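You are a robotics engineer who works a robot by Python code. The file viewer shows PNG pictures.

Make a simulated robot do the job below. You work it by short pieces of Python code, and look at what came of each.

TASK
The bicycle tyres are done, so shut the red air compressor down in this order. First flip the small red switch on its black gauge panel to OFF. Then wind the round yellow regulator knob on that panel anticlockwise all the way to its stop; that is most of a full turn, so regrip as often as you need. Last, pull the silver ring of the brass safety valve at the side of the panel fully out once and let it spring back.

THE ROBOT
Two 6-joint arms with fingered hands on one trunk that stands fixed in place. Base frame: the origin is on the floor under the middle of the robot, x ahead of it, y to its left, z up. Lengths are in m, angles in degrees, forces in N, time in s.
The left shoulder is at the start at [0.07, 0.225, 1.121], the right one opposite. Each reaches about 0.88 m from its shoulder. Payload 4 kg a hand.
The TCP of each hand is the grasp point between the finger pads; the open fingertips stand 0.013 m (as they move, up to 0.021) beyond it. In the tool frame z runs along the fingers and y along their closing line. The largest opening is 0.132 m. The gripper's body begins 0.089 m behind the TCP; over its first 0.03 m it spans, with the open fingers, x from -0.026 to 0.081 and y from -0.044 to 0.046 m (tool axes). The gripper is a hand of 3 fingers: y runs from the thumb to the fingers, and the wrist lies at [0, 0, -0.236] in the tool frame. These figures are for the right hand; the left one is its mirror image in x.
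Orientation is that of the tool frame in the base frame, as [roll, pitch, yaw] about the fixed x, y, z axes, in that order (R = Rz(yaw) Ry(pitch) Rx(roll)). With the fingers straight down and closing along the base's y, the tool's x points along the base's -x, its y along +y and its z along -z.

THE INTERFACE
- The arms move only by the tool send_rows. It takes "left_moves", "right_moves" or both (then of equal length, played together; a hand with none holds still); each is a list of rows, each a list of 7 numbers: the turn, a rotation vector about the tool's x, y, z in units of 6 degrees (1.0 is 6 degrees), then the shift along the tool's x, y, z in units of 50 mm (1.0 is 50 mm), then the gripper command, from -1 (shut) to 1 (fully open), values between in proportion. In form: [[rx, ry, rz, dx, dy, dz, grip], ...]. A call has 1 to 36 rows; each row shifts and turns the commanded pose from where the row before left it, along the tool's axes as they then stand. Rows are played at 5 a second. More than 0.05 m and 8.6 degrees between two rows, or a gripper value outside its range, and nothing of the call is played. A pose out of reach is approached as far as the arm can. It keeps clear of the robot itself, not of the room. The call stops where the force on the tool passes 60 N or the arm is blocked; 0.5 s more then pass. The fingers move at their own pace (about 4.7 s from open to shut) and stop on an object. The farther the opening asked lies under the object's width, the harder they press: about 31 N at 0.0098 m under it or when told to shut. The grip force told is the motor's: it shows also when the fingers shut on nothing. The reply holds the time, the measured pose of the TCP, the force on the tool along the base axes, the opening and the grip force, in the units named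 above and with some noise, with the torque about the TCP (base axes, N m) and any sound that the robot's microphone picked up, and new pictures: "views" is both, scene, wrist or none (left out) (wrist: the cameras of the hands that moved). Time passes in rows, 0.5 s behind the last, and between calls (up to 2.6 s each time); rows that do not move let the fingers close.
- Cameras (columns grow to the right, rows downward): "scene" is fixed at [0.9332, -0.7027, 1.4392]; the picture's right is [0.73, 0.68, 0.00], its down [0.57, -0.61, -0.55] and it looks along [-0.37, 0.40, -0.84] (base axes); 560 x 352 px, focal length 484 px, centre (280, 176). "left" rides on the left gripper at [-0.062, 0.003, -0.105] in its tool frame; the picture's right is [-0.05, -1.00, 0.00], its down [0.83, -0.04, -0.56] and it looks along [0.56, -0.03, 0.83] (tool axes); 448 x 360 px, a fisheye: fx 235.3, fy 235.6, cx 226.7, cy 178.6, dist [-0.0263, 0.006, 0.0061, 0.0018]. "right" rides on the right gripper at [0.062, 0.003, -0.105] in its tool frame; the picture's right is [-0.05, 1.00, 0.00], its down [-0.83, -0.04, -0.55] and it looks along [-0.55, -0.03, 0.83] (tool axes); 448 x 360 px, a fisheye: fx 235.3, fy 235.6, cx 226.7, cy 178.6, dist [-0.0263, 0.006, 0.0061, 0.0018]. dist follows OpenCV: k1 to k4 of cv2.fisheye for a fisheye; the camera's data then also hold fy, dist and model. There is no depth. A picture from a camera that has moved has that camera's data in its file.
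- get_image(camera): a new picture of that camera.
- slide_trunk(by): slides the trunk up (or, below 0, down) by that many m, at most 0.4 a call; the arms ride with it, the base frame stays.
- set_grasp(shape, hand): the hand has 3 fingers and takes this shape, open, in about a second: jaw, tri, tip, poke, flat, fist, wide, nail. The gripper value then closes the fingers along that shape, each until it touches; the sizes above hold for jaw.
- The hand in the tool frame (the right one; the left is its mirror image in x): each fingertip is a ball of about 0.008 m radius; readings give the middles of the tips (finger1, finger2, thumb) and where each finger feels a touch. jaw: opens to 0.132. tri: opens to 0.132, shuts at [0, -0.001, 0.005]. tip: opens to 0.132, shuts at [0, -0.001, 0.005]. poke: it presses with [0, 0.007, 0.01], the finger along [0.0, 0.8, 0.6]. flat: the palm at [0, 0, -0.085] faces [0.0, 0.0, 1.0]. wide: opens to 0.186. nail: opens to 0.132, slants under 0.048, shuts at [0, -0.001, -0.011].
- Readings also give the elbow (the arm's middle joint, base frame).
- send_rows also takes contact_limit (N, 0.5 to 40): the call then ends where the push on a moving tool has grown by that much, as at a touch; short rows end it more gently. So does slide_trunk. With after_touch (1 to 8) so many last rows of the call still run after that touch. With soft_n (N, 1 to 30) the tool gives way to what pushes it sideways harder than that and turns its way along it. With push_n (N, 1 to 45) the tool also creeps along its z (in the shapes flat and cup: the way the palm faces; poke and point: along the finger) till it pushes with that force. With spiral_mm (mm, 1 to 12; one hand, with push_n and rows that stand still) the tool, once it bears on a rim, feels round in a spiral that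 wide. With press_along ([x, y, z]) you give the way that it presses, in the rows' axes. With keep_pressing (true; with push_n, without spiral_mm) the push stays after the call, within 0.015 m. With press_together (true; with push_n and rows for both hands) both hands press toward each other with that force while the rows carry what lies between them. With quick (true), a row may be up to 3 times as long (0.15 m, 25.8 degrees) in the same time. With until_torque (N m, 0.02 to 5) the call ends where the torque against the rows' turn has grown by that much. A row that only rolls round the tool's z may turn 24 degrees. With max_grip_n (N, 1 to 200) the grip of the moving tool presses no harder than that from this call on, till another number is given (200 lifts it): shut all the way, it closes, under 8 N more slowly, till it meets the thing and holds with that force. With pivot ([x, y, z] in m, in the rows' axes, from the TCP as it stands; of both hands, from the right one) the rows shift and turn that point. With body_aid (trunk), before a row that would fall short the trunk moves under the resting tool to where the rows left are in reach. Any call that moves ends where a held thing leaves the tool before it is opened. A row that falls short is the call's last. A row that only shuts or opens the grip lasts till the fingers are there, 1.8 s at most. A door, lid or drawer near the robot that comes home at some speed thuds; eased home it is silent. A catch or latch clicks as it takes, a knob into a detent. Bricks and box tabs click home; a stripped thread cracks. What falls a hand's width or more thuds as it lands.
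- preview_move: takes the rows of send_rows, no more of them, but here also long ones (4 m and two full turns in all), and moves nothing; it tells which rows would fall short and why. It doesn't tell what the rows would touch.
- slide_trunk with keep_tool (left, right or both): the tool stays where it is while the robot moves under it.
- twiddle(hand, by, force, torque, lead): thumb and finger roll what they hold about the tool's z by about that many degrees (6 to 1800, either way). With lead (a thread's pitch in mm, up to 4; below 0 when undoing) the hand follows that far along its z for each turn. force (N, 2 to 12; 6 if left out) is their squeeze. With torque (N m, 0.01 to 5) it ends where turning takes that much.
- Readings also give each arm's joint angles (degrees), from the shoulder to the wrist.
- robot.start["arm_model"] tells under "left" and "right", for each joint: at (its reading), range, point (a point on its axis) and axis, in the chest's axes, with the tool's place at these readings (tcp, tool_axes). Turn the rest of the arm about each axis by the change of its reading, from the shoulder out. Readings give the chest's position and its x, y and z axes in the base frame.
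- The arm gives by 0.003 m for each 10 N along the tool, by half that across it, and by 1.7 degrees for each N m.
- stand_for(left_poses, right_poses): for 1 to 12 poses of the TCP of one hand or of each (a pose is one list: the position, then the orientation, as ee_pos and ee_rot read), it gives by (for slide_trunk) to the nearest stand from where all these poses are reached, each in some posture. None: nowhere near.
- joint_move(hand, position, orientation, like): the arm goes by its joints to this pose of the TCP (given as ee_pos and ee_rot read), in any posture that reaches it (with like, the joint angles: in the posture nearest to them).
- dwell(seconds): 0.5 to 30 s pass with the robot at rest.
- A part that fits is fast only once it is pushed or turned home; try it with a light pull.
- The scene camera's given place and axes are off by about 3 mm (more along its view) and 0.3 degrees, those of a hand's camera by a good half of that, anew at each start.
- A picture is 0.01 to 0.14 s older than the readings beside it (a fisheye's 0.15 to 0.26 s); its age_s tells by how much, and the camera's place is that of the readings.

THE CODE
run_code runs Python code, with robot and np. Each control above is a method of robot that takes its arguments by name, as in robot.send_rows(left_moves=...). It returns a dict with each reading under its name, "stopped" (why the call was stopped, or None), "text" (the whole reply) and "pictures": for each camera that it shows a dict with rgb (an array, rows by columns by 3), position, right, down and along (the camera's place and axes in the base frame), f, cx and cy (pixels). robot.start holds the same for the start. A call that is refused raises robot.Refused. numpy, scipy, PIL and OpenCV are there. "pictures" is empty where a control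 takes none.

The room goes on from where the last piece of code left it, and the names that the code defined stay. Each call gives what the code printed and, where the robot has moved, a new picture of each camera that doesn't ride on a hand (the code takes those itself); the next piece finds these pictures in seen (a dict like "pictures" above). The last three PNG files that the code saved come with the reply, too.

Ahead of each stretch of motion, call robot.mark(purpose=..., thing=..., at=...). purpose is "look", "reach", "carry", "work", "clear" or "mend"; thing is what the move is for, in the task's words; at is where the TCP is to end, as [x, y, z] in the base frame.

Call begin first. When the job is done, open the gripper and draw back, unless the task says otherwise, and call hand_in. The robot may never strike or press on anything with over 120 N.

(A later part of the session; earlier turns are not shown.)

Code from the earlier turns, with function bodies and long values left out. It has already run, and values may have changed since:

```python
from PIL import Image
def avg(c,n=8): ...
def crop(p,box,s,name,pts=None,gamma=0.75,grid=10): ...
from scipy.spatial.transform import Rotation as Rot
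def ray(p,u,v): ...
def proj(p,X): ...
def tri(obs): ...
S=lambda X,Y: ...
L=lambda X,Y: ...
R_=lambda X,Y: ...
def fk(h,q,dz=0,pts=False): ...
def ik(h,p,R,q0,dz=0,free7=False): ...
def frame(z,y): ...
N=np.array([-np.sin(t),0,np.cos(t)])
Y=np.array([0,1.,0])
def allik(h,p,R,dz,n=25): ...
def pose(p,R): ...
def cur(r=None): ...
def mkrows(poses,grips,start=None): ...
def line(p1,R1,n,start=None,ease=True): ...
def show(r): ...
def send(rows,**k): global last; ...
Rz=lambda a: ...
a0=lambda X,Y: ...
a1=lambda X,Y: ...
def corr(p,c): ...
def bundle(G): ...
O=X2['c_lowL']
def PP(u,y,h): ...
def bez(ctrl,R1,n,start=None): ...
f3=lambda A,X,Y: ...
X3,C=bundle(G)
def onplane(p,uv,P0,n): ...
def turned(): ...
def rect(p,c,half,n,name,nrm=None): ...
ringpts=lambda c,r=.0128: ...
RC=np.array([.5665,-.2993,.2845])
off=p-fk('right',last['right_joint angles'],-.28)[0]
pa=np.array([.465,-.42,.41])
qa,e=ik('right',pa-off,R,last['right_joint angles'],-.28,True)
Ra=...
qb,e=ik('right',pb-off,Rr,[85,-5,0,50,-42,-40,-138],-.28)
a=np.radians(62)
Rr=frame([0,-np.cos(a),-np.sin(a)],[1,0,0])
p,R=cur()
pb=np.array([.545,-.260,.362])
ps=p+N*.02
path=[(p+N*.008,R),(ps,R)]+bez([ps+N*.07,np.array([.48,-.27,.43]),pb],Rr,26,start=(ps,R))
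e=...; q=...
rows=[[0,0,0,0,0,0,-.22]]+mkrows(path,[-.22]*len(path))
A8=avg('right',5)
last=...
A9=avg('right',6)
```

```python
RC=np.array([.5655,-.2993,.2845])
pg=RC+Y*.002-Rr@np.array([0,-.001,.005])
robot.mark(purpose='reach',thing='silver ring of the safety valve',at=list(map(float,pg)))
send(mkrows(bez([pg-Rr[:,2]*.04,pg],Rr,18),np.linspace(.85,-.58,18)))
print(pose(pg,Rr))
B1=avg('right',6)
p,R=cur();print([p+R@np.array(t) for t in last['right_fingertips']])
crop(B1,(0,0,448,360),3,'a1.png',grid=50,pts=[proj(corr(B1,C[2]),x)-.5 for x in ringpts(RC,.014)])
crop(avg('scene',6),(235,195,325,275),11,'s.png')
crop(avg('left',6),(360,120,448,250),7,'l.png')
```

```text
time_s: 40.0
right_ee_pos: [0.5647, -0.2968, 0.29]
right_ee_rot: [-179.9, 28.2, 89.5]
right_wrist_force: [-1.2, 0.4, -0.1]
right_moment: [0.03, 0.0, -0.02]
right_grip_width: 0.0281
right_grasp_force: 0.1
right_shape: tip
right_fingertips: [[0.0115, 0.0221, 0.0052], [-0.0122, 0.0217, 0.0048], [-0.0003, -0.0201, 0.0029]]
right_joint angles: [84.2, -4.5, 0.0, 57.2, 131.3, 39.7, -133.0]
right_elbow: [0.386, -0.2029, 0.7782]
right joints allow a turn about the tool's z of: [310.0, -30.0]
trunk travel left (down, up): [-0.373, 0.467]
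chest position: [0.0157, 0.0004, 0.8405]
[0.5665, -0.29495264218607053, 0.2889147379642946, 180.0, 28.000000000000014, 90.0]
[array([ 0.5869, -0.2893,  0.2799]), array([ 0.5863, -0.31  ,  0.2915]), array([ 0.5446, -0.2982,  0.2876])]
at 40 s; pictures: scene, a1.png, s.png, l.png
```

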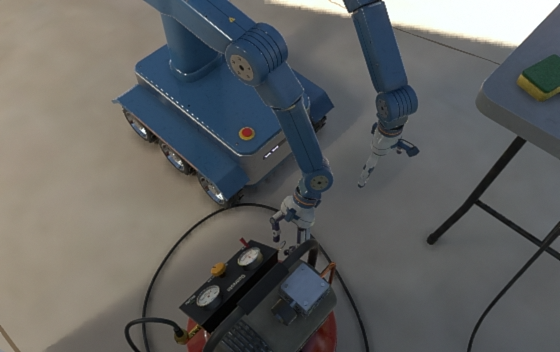

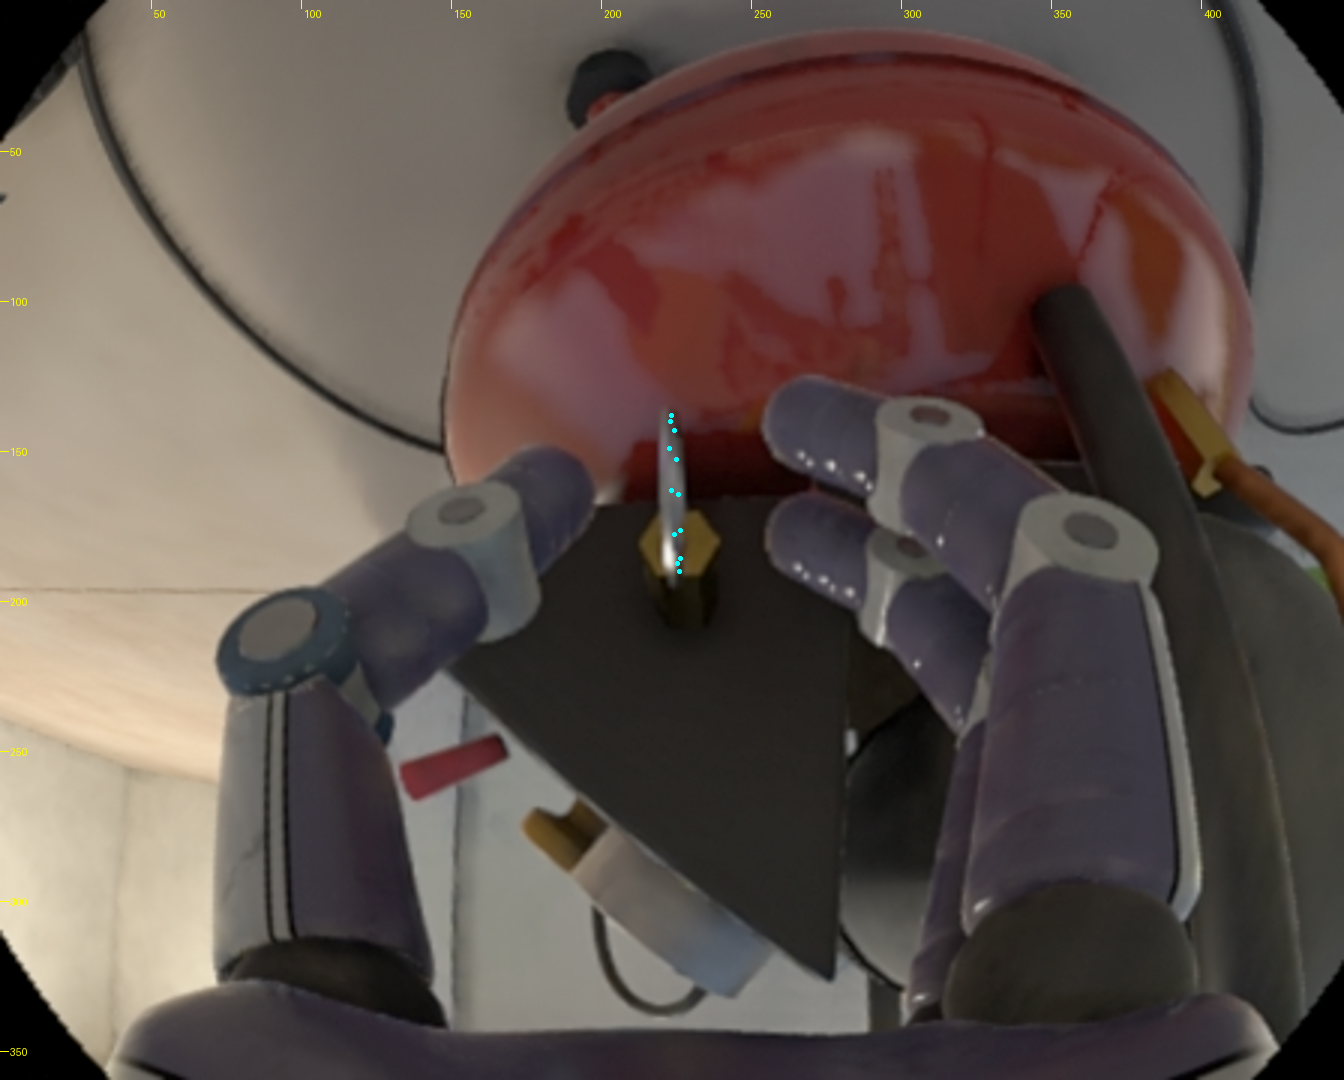

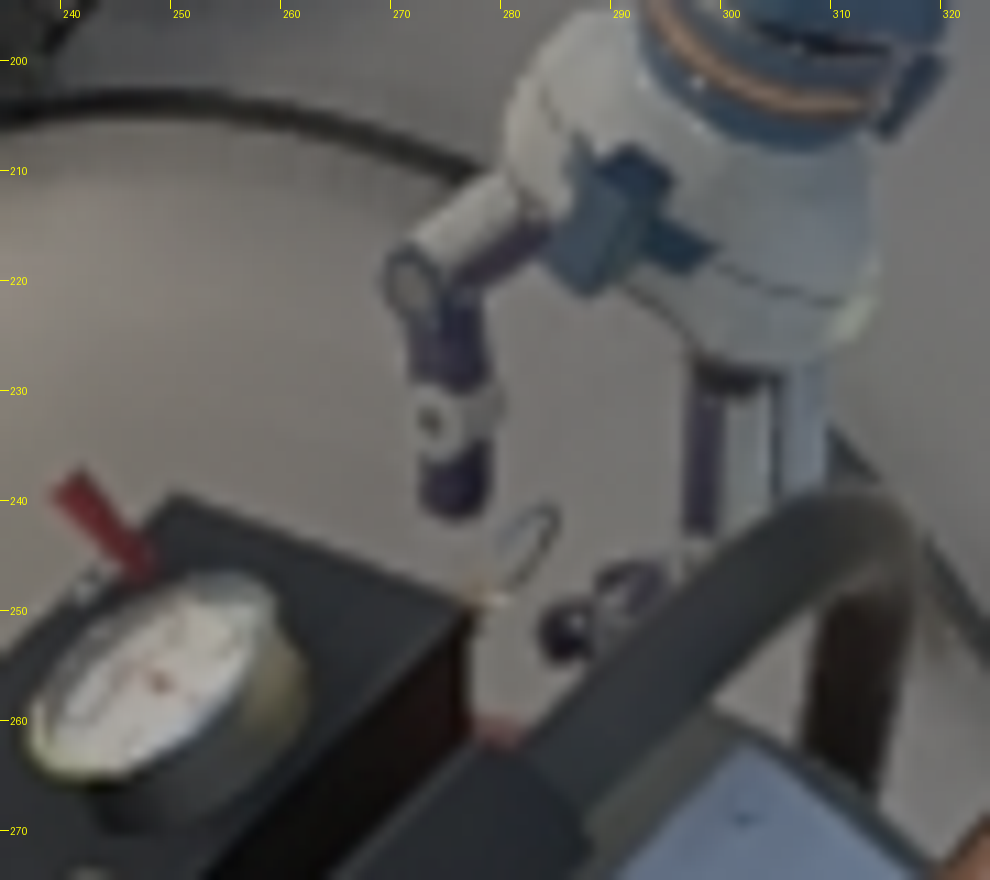

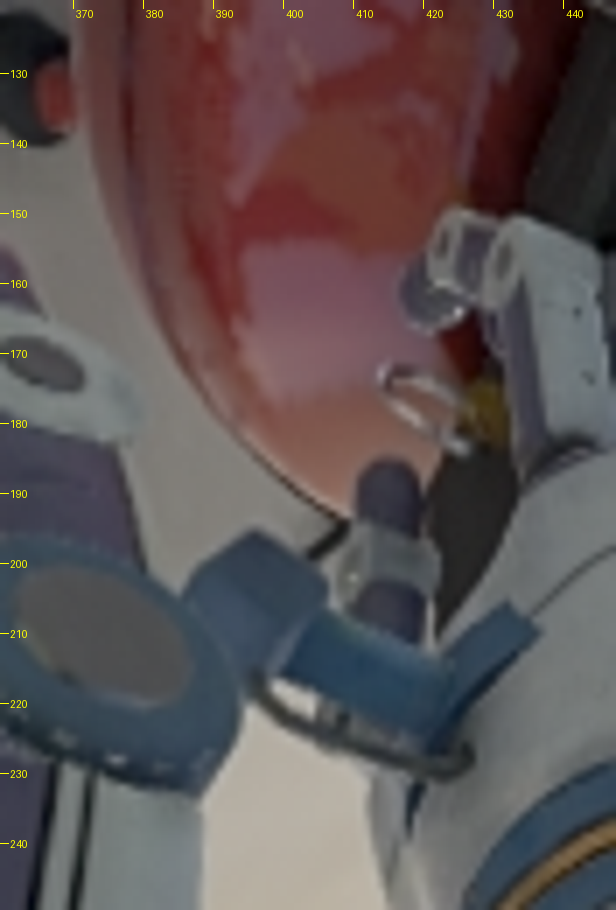

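```python
p,R=cur(); cam=corr(B1,C[2])
def tool_pt(X,Y,x):
    P_=onplane(cam,(X/3,Y/3),p+R[:,0]*x,R[:,0]);return R.T@(P_-p)
for x in (.008,.010): print('thumb dip',tool_pt(460,510,x),'pip',tool_pt(275,628,x+.002))
print('thumb tip',tool_pt(548,492,0), 'f1 dip',tool_pt(930,415,.021),'f1 tip',tool_pt(808,422,.012))
for t in last['right_fingertips']: print(proj(cam,p+R@np.array(t))*3, proj(B1,p+R@np.array(t))*3)
print('ring in tool',R.T@(RC-p))
S1=avg('scene',10);L2=avg('left',10)
tips=[p+R@np.array(t) for t in last['right_fingertips']]
crop(S1,(262,225,300,262),24,'s.png',pts=[proj(corr(S1,C[0]),x)-.5 for x in ringpts(RC,.014)+tips])
crop(L2,(400,150,448,200),18,'l.png',pts=[proj(corr(L2,C[1]),x)-.5 for x in ringpts(RC,.014)+tips])
crop(B1,(125,115,325,225),6,'a1.png',pts=[proj(cam,x)-.5 for x in tips])
```

```text
thumb dip [ 0.008  -0.0339 -0.0087] pip [ 0.01   -0.0532 -0.0405]
thumb dip [ 0.01   -0.0325 -0.0121] pip [ 0.012  -0.0511 -0.0428]
thumb tip [-0.     -0.0232  0.0096] f1 dip [ 0.021   0.041  -0.0086] f1 tip [0.012  0.0249 0.0091]
[795.5477 434.4608] [800.8159 425.157 ]
[790.0995 549.4595] [794.7975 539.4507]
[559.0031 511.2518] [566.4692 501.0308]
ring in tool [0.0004 0.0008 0.006 ]
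at 40 s; pictures: s.png, l.png, a1.png
```

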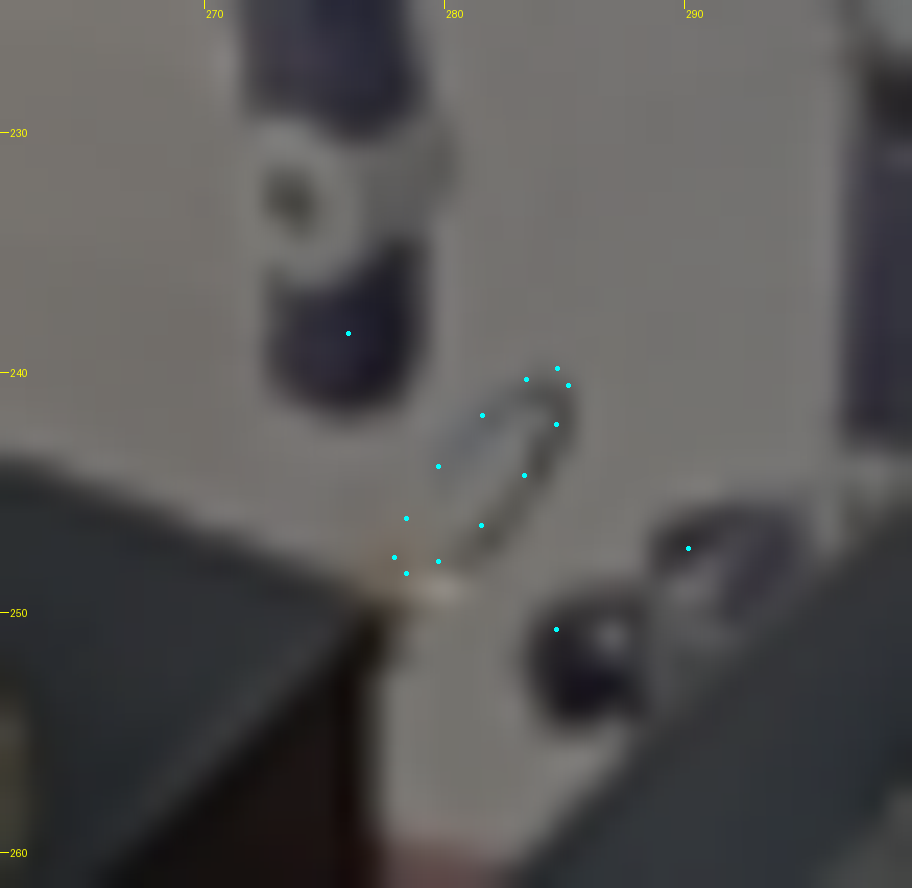

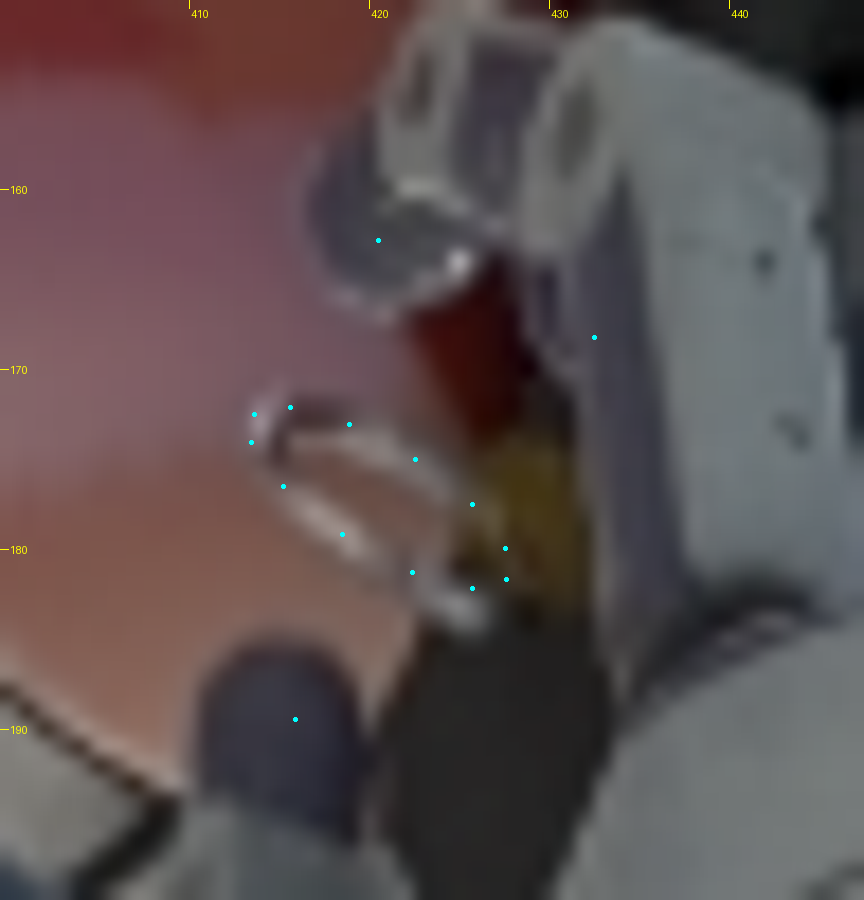

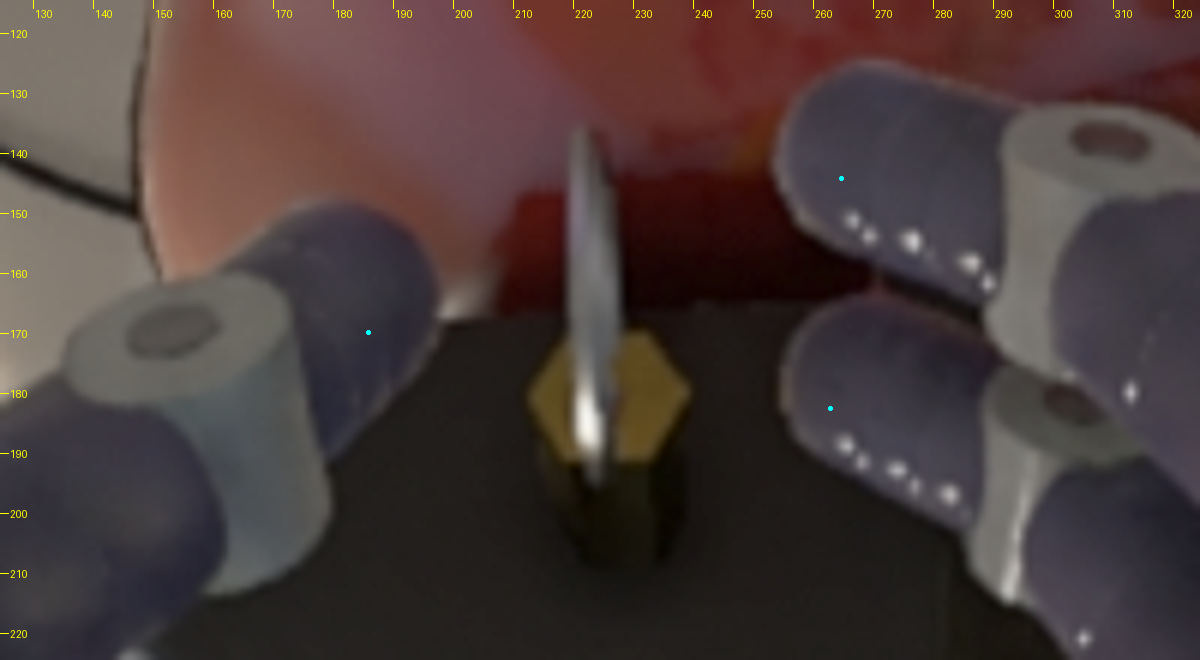

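```python
RC=np.array([.564,-.2993,.2845])
th=np.array([0,-.0225,.005])
Rh=Rr@Rot.from_euler('x',-20,degrees=True).as_matrix()@Rz(-25)
p,R=cur(); t0=p+R@th; t1=RC+[.0012,0,-.0022]
rv=Rot.from_matrix(R.T@Rh).as_rotvec(); path=[]
n=11
for i in range(1,n+1):
    s=min(1,i/8); s=.5*s+.5*(3*s*s-2*s**3)
    RR=R@Rot.from_rotvec(rv*s).as_matrix(); path.append((t0+(t1-t0)*(i/n)**1.3-RR@th,RR))
print(ik('right',path[-1][0]-off,Rh,last['right_joint angles'],-.28))
rows=mkrows(path,[-.58]*n)
print(robot.preview_move(right_moves=rows)['text'])
robot.mark(purpose='reach',thing='silver ring of the safety valve',at=list(map(float,path[-1][0])))
send(rows,contact_limit=5)
def ringviews():
    global B,Sx,Lx
    p,R=cur();print('thumb',p+R@th)
    B=avg('right',5);Sx=avg('scene',8);Lx=avg('left',8)
    crop(Sx,(255,215,310,262),18,'s.png')
    crop(Lx,(385,145,448,205),15,'l.png')
    crop(B,(105,105,305,235),6,'a1.png')
ringviews()
```

```text
(array([  87.1643,   -5.6629,    0.    ,   72.8365,   80.1727,   28.9392,
       -108.2794]), np.float64(2.2931789931916205e-10))
every row is in reach
right fingertips at the last pose, as now bent (base frame): [[0.599, -0.266, 0.279], [0.609, -0.284, 0.292], [0.568, -0.296, 0.284]]
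time_s: 43.2
right_ee_pos: [0.583, -0.2837, 0.289]
right_ee_rot: [175.2, 33.7, 118.6]
right_wrist_force: [-1.9, -1.0, 0.6]
right_moment: [0.0, 0.01, 0.0]
right_grip_width: 0.0288
right_grasp_force: 0.1
right_shape: tip
right_fingertips: [[0.0115, 0.0221, 0.0052], [-0.0122, 0.0217, 0.0048], [0.0009, -0.0239, 0.0051]]
right_touch: [-, -, [-0.0006, -0.0226, -0.0033]]
right_joint angles: [87.3, -5.9, 0.0, 73.3, 78.6, 29.4, -106.2]
right_elbow: [0.3915, -0.19, 0.7956]
right joints allow a turn about the tool's z of: [280.0, -60.0]
trunk travel left (down, up): [-0.373, 0.467]
chest position: [0.0156, 0.0004, 0.8405]
thumb [ 0.5655 -0.2976  0.2833]
at 43 s; pictures: scene, s.png, l.png, a1.png
```

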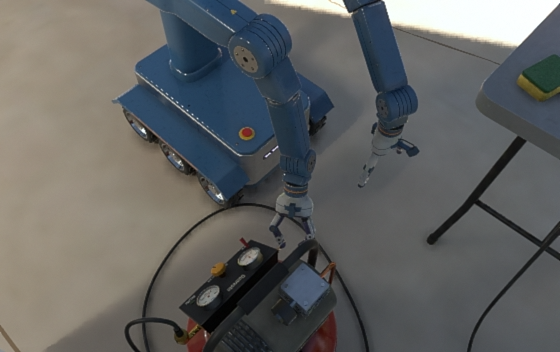

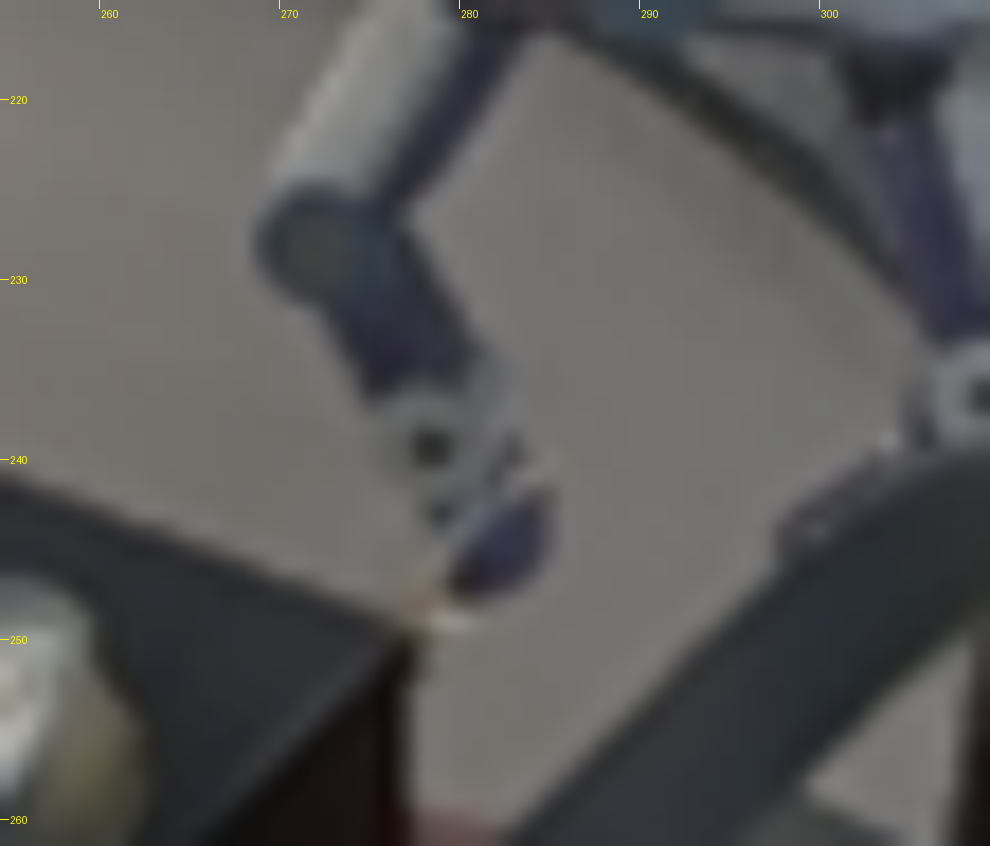

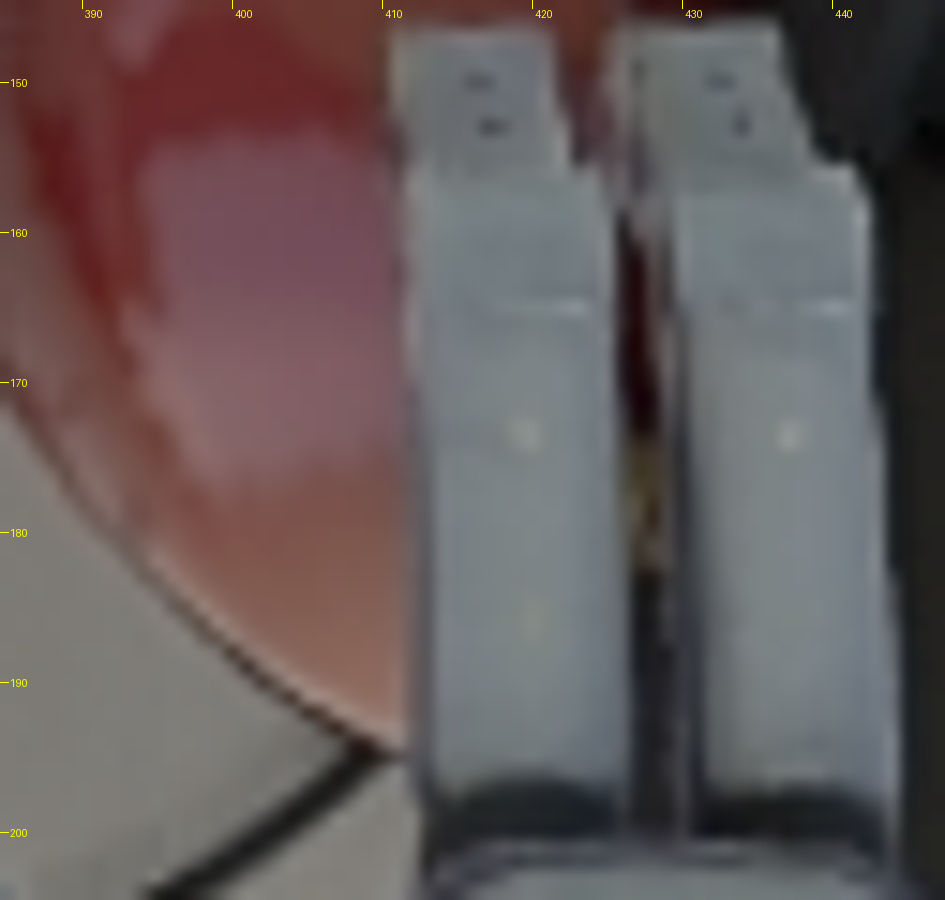

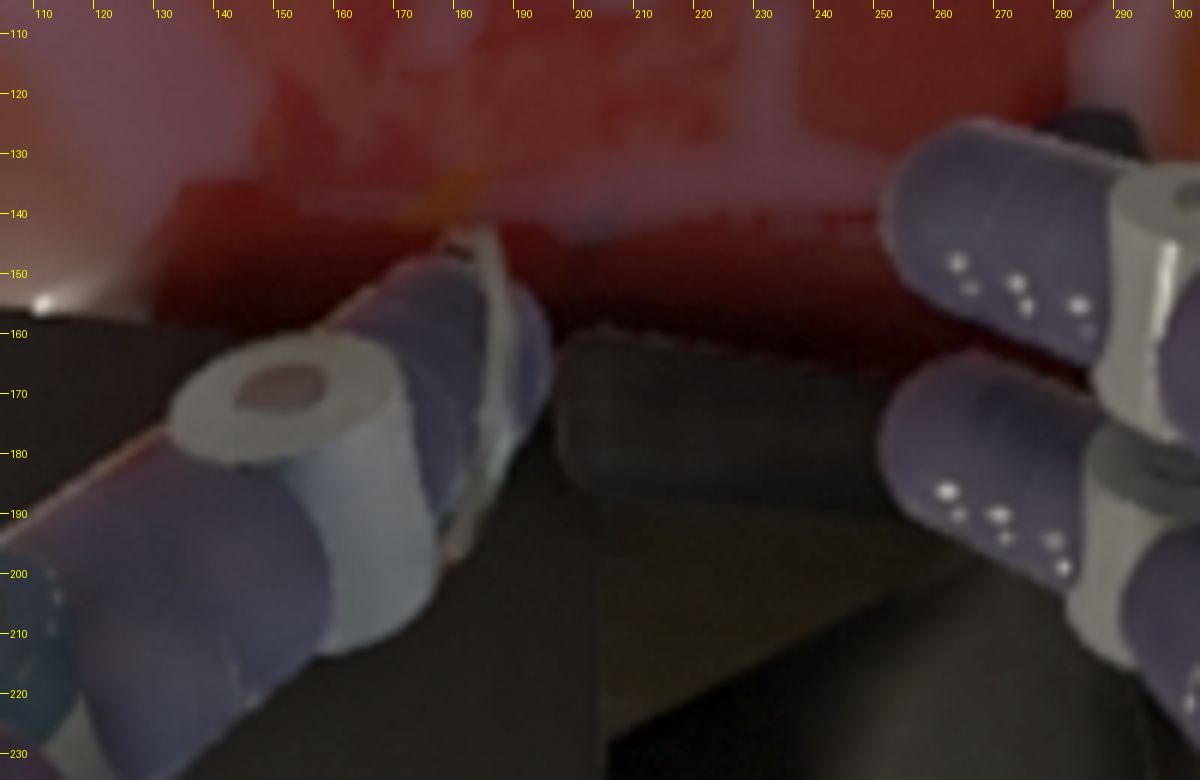

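```python
p,R=cur(); ph=p.copy(); Bh=B; Sh=Sx
print(p+R@np.array([-0.0006,-0.0226,-0.0033]))
d=np.array([.001,0,-.0022])
path=[(p+d*.6,R),(p+d+Y*.001,R)]+[(p+d+Y*(.001+.002*i),R) for i in range(1,10)]
robot.mark(purpose='work',thing='silver ring of the safety valve',at=list(map(float,path[-1][0])))
send(mkrows(path,[-.58]*len(path)),contact_limit=22)
print(cur()[0]-ph)
ringviews()
```

```text
[ 0.5629 -0.2944  0.2905]
time_s: 45.9
right_ee_pos: [0.585, -0.2722, 0.2869]
right_ee_rot: [175.8, 34.1, 119.1]
right_wrist_force: [-5.5, -21.9, 6.7]
right_moment: [-0.2, 0.16, 0.34]
right_grip_width: 0.0295
right_grasp_force: 0.0
right_shape: tip
right_fingertips: [[0.0115, 0.0221, 0.0052], [-0.0122, 0.0217, 0.0048], [0.0, -0.0265, 0.0051]]
right_touch: [-, -, [0.0038, -0.0237, 0.0045]]
right_joint angles: [86.6, -7.7, 0.0, 71.8, 82.2, 30.4, -108.9]
right_elbow: [0.3881, -0.1851, 0.7924]
right joints allow a turn about the tool's z of: [280.0, -60.0]
trunk travel left (down, up): [-0.373, 0.467]
chest position: [0.0152, 0.0001, 0.8404]
[ 0.002   0.0115 -0.0021]
thumb [ 0.5675 -0.2862  0.2814]
at 53 s; pictures: scene, s.png, l.png, a1.png
```

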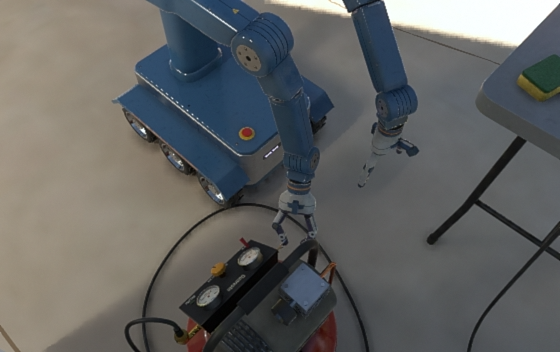

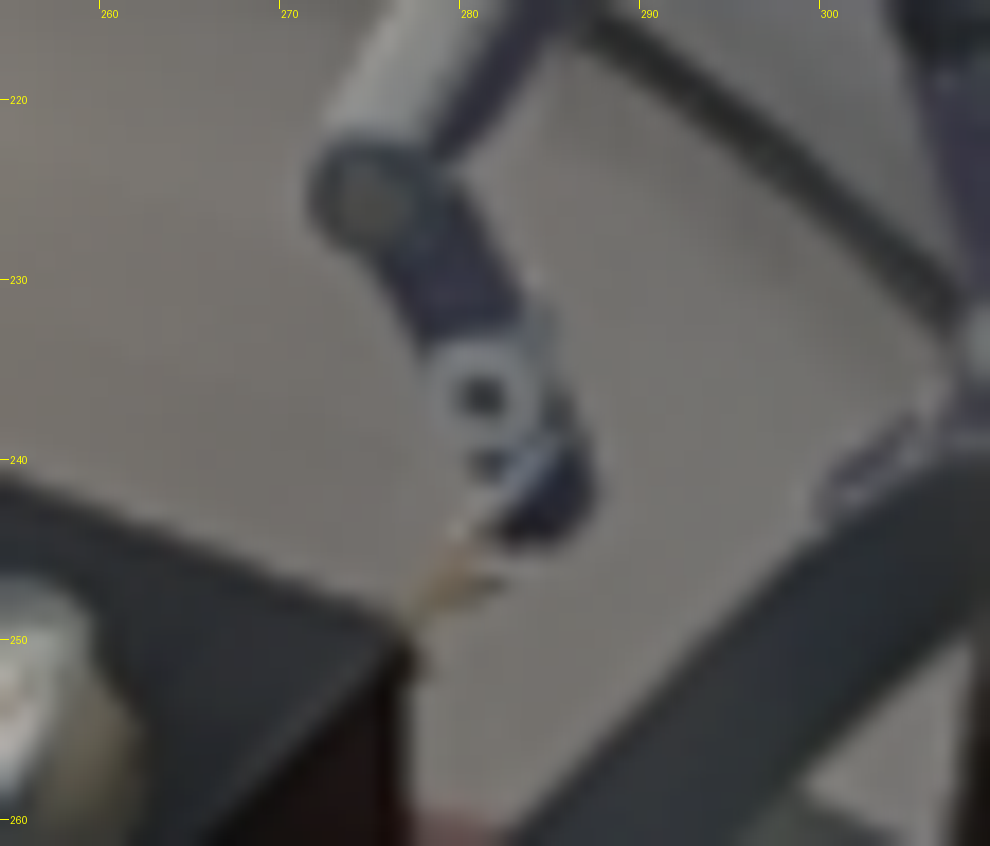

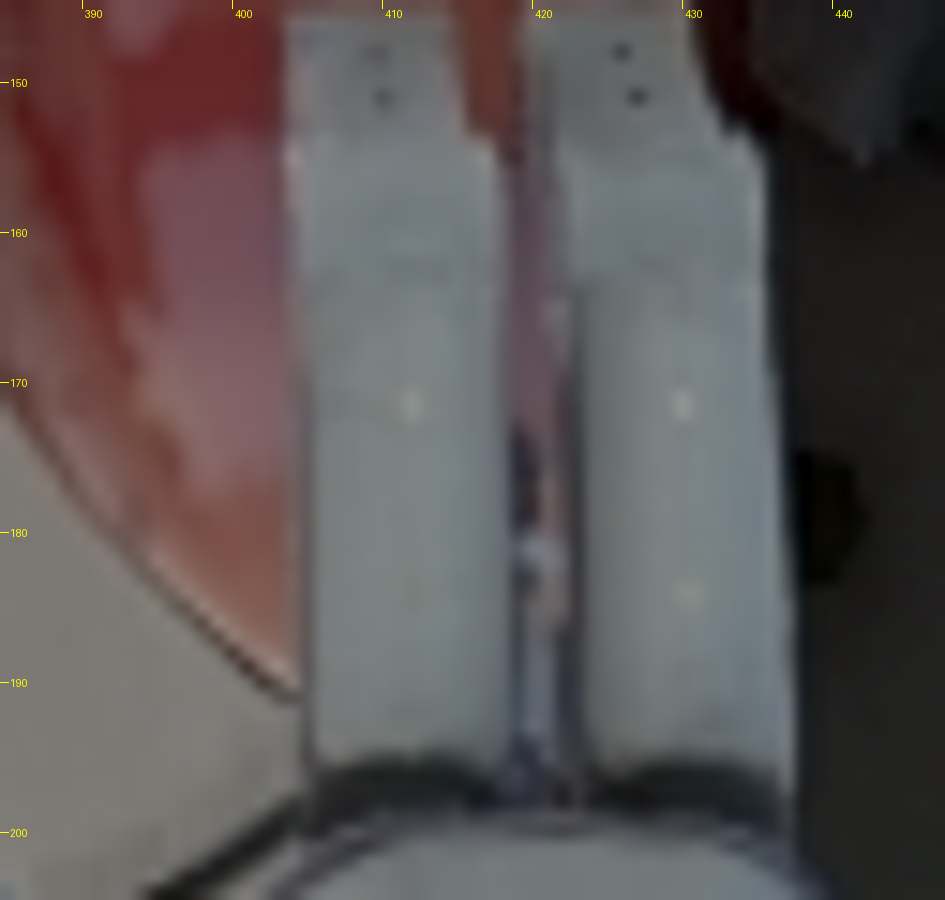

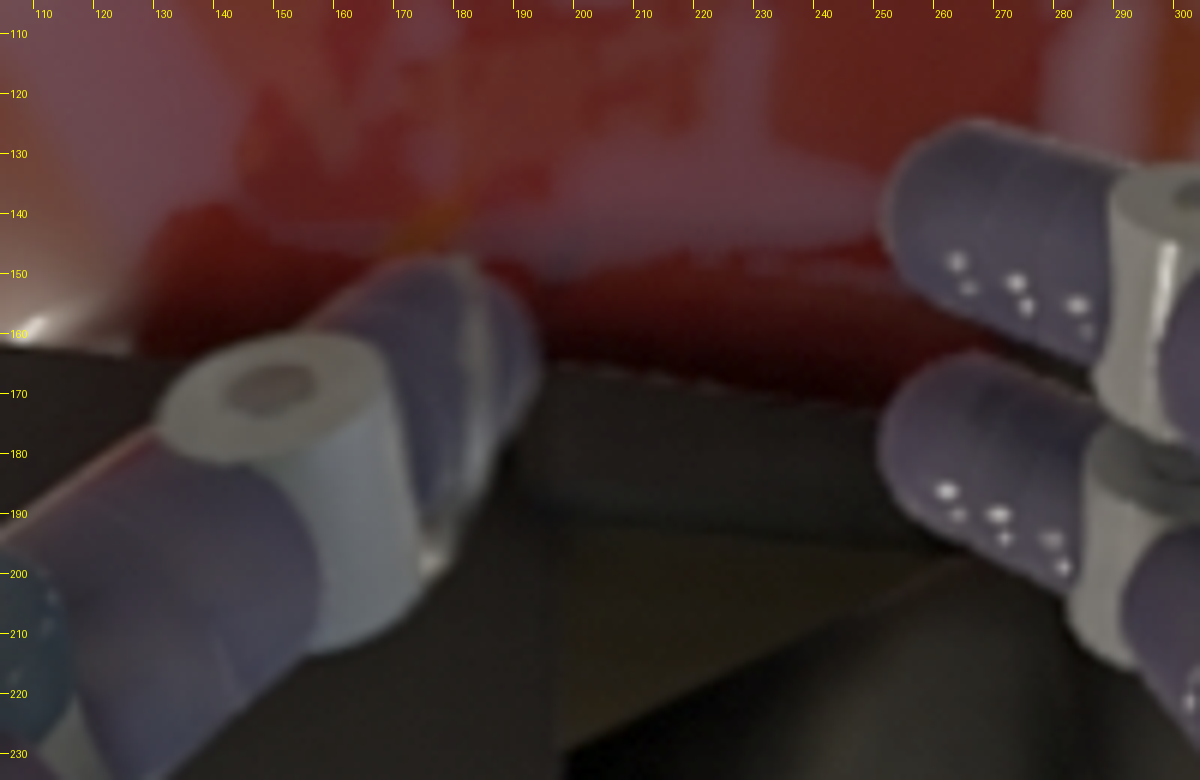

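```python
p,R=cur(); p_1=p.copy(); S_1=Sx; B_1=B
send(mkrows([(p+Y*.0015,R),(p+Y*.003,R)],[-.58]*2),contact_limit=10)
print(cur()[0]-p_1)
Sx=avg('scene',5);B=avg('right',2)
ims=[]
for s in (Sh,S_1,Sx):
    crop(s,(270,230,294,256),20,'t.png',grid=2); ims.append(np.array(Image.open('t.png')))
Image.fromarray(np.hstack(ims)).save('t.png')
ims=[]
for s in (Bh,B_1,B):
    crop(s,(145,130,215,220),7,'u.png'); ims.append(np.array(Image.open('u.png')))
Image.fromarray(np.hstack(ims)).save('u.png')
crop(Sx,(170,215,310,325),8,'s.png')
```

```text
time_s: 56.3
right_ee_pos: [0.5834, -0.2731, 0.2873]
right_ee_rot: [176.2, 34.3, 119.4]
right_wrist_force: [-8.9, -31.9, 7.8]
right_moment: [-0.28, 0.22, 0.48]
right_grip_width: 0.0279
right_grasp_force: 0.0
right_shape: tip
right_fingertips: [[0.0115, 0.0221, 0.0052], [-0.0122, 0.0217, 0.0048], [0.0006, -0.0242, 0.0055]]
right_touch: [-, -, [0.0031, -0.0222, 0.0045]]
right_joint angles: [86.6, -7.7, 0.0, 72.0, 82.1, 30.8, -108.8]
right_elbow: [0.3897, -0.1828, 0.7922]
right joints allow a turn about the tool's z of: [280.0, -60.0]
trunk travel left (down, up): [-0.373, 0.467]
chest position: [0.015, -0.0001, 0.8404]
[-0.0016 -0.0009  0.0004]
at 59 s; pictures: scene, t.png, u.png, s.png
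```

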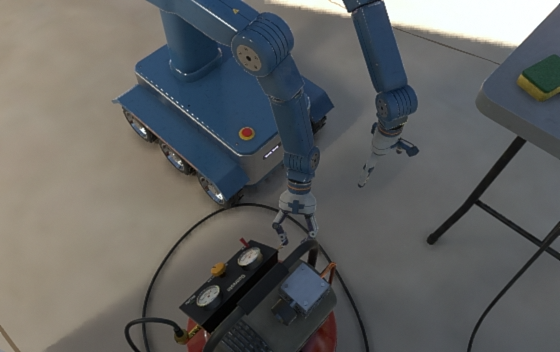

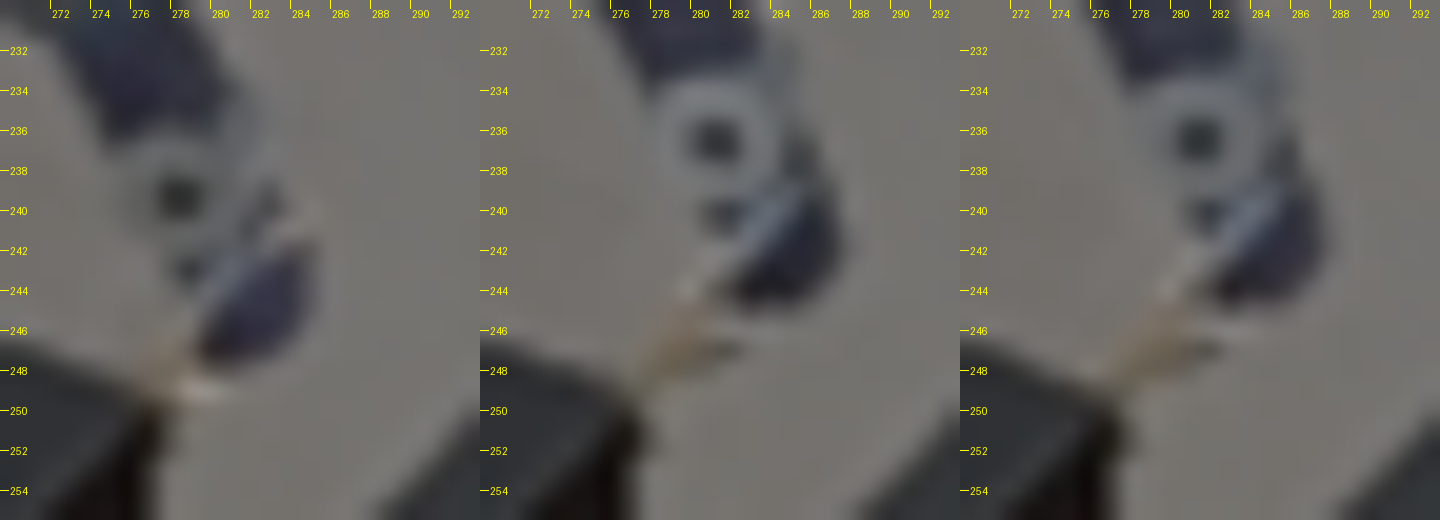

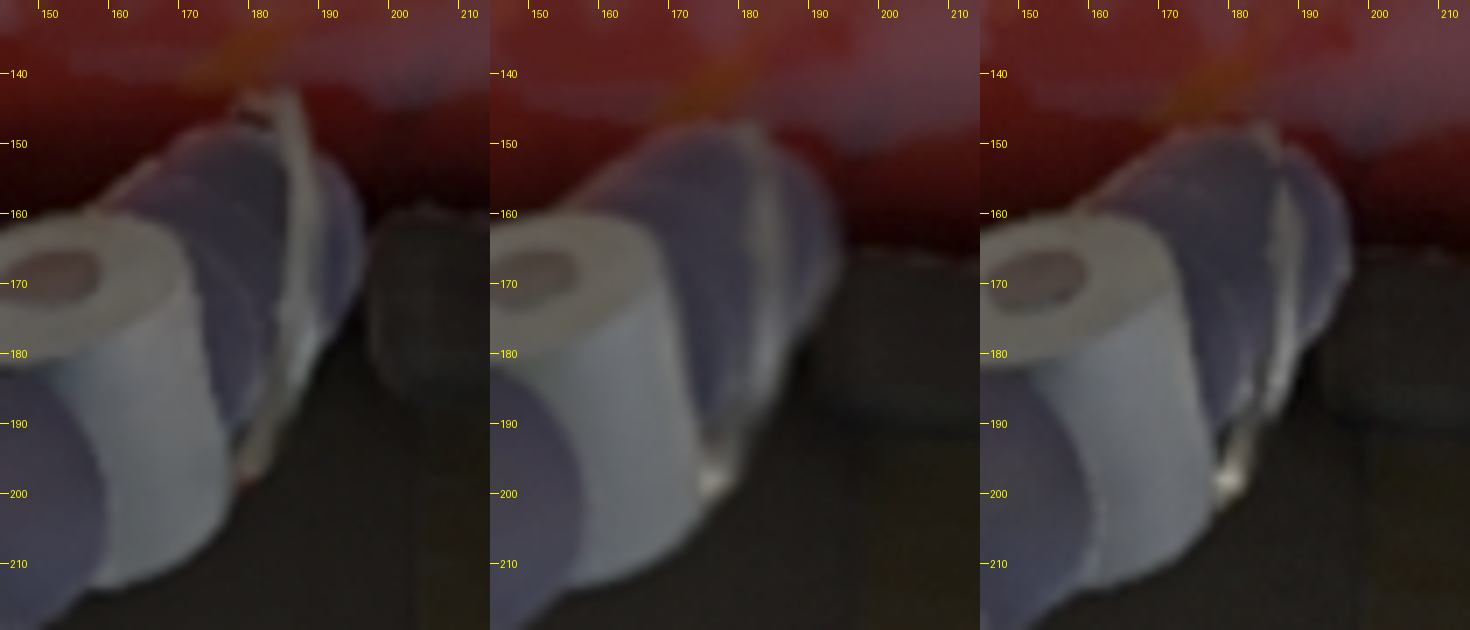

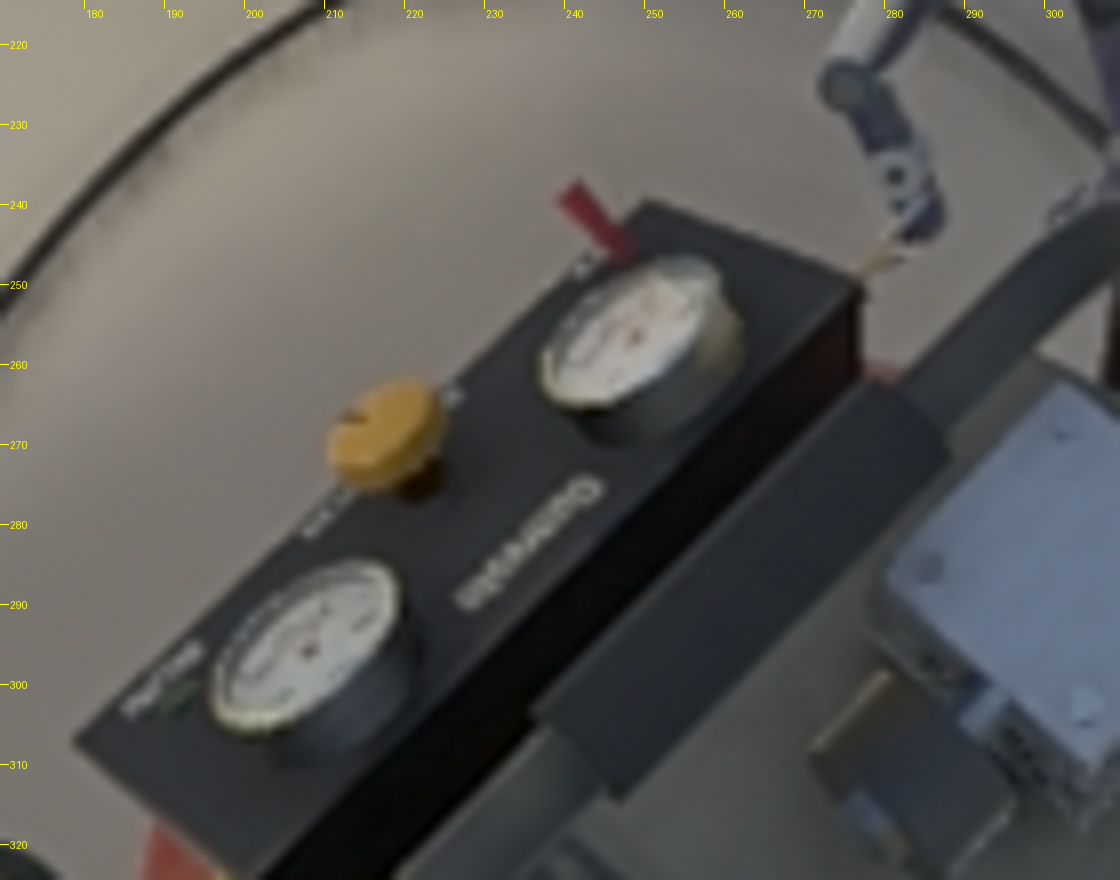

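```python
p,R=cur()
back=p-Y*.0225
path=[(p-Y*.010,R),(p-Y*.019,R),(back,R),(back+[-.006,0,.001],R),(back+[-.014,.001,.004],R),(back+[-.022,.002,.010],R)]
robot.mark(purpose='clear',thing='silver ring of the safety valve',at=list(map(float,path[-1][0]+Y*.011)))
send(mkrows(path,[-.58]*len(path)))
ringviews()
```

```text
time_s: 61.7
right_ee_pos: [0.5604, -0.2818, 0.2942]
right_ee_rot: [175.2, 33.6, 118.7]
right_wrist_force: [-0.3, -0.8, 0.0]
right_moment: [-0.02, -0.03, -0.01]
right_grip_width: 0.0291
right_grasp_force: 0.1
right_shape: tip
right_fingertips: [[0.0115, 0.0221, 0.0052], [-0.0122, 0.0217, 0.0048], [0.0005, -0.0218, 0.0047]]
right_joint angles: [89.6, -6.7, 0.0, 80.1, 71.4, 30.4, -97.1]
right_elbow: [0.3898, -0.189, 0.8067]
right joints allow a turn about the tool's z of: [270.0, -70.0]
trunk travel left (down, up): [-0.373, 0.467]
chest position: [0.0159, -0.0002, 0.8402]
thumb [ 0.5429 -0.2957  0.2885]
at 62 s; pictures: scene, s.png, l.png, a1.png
```

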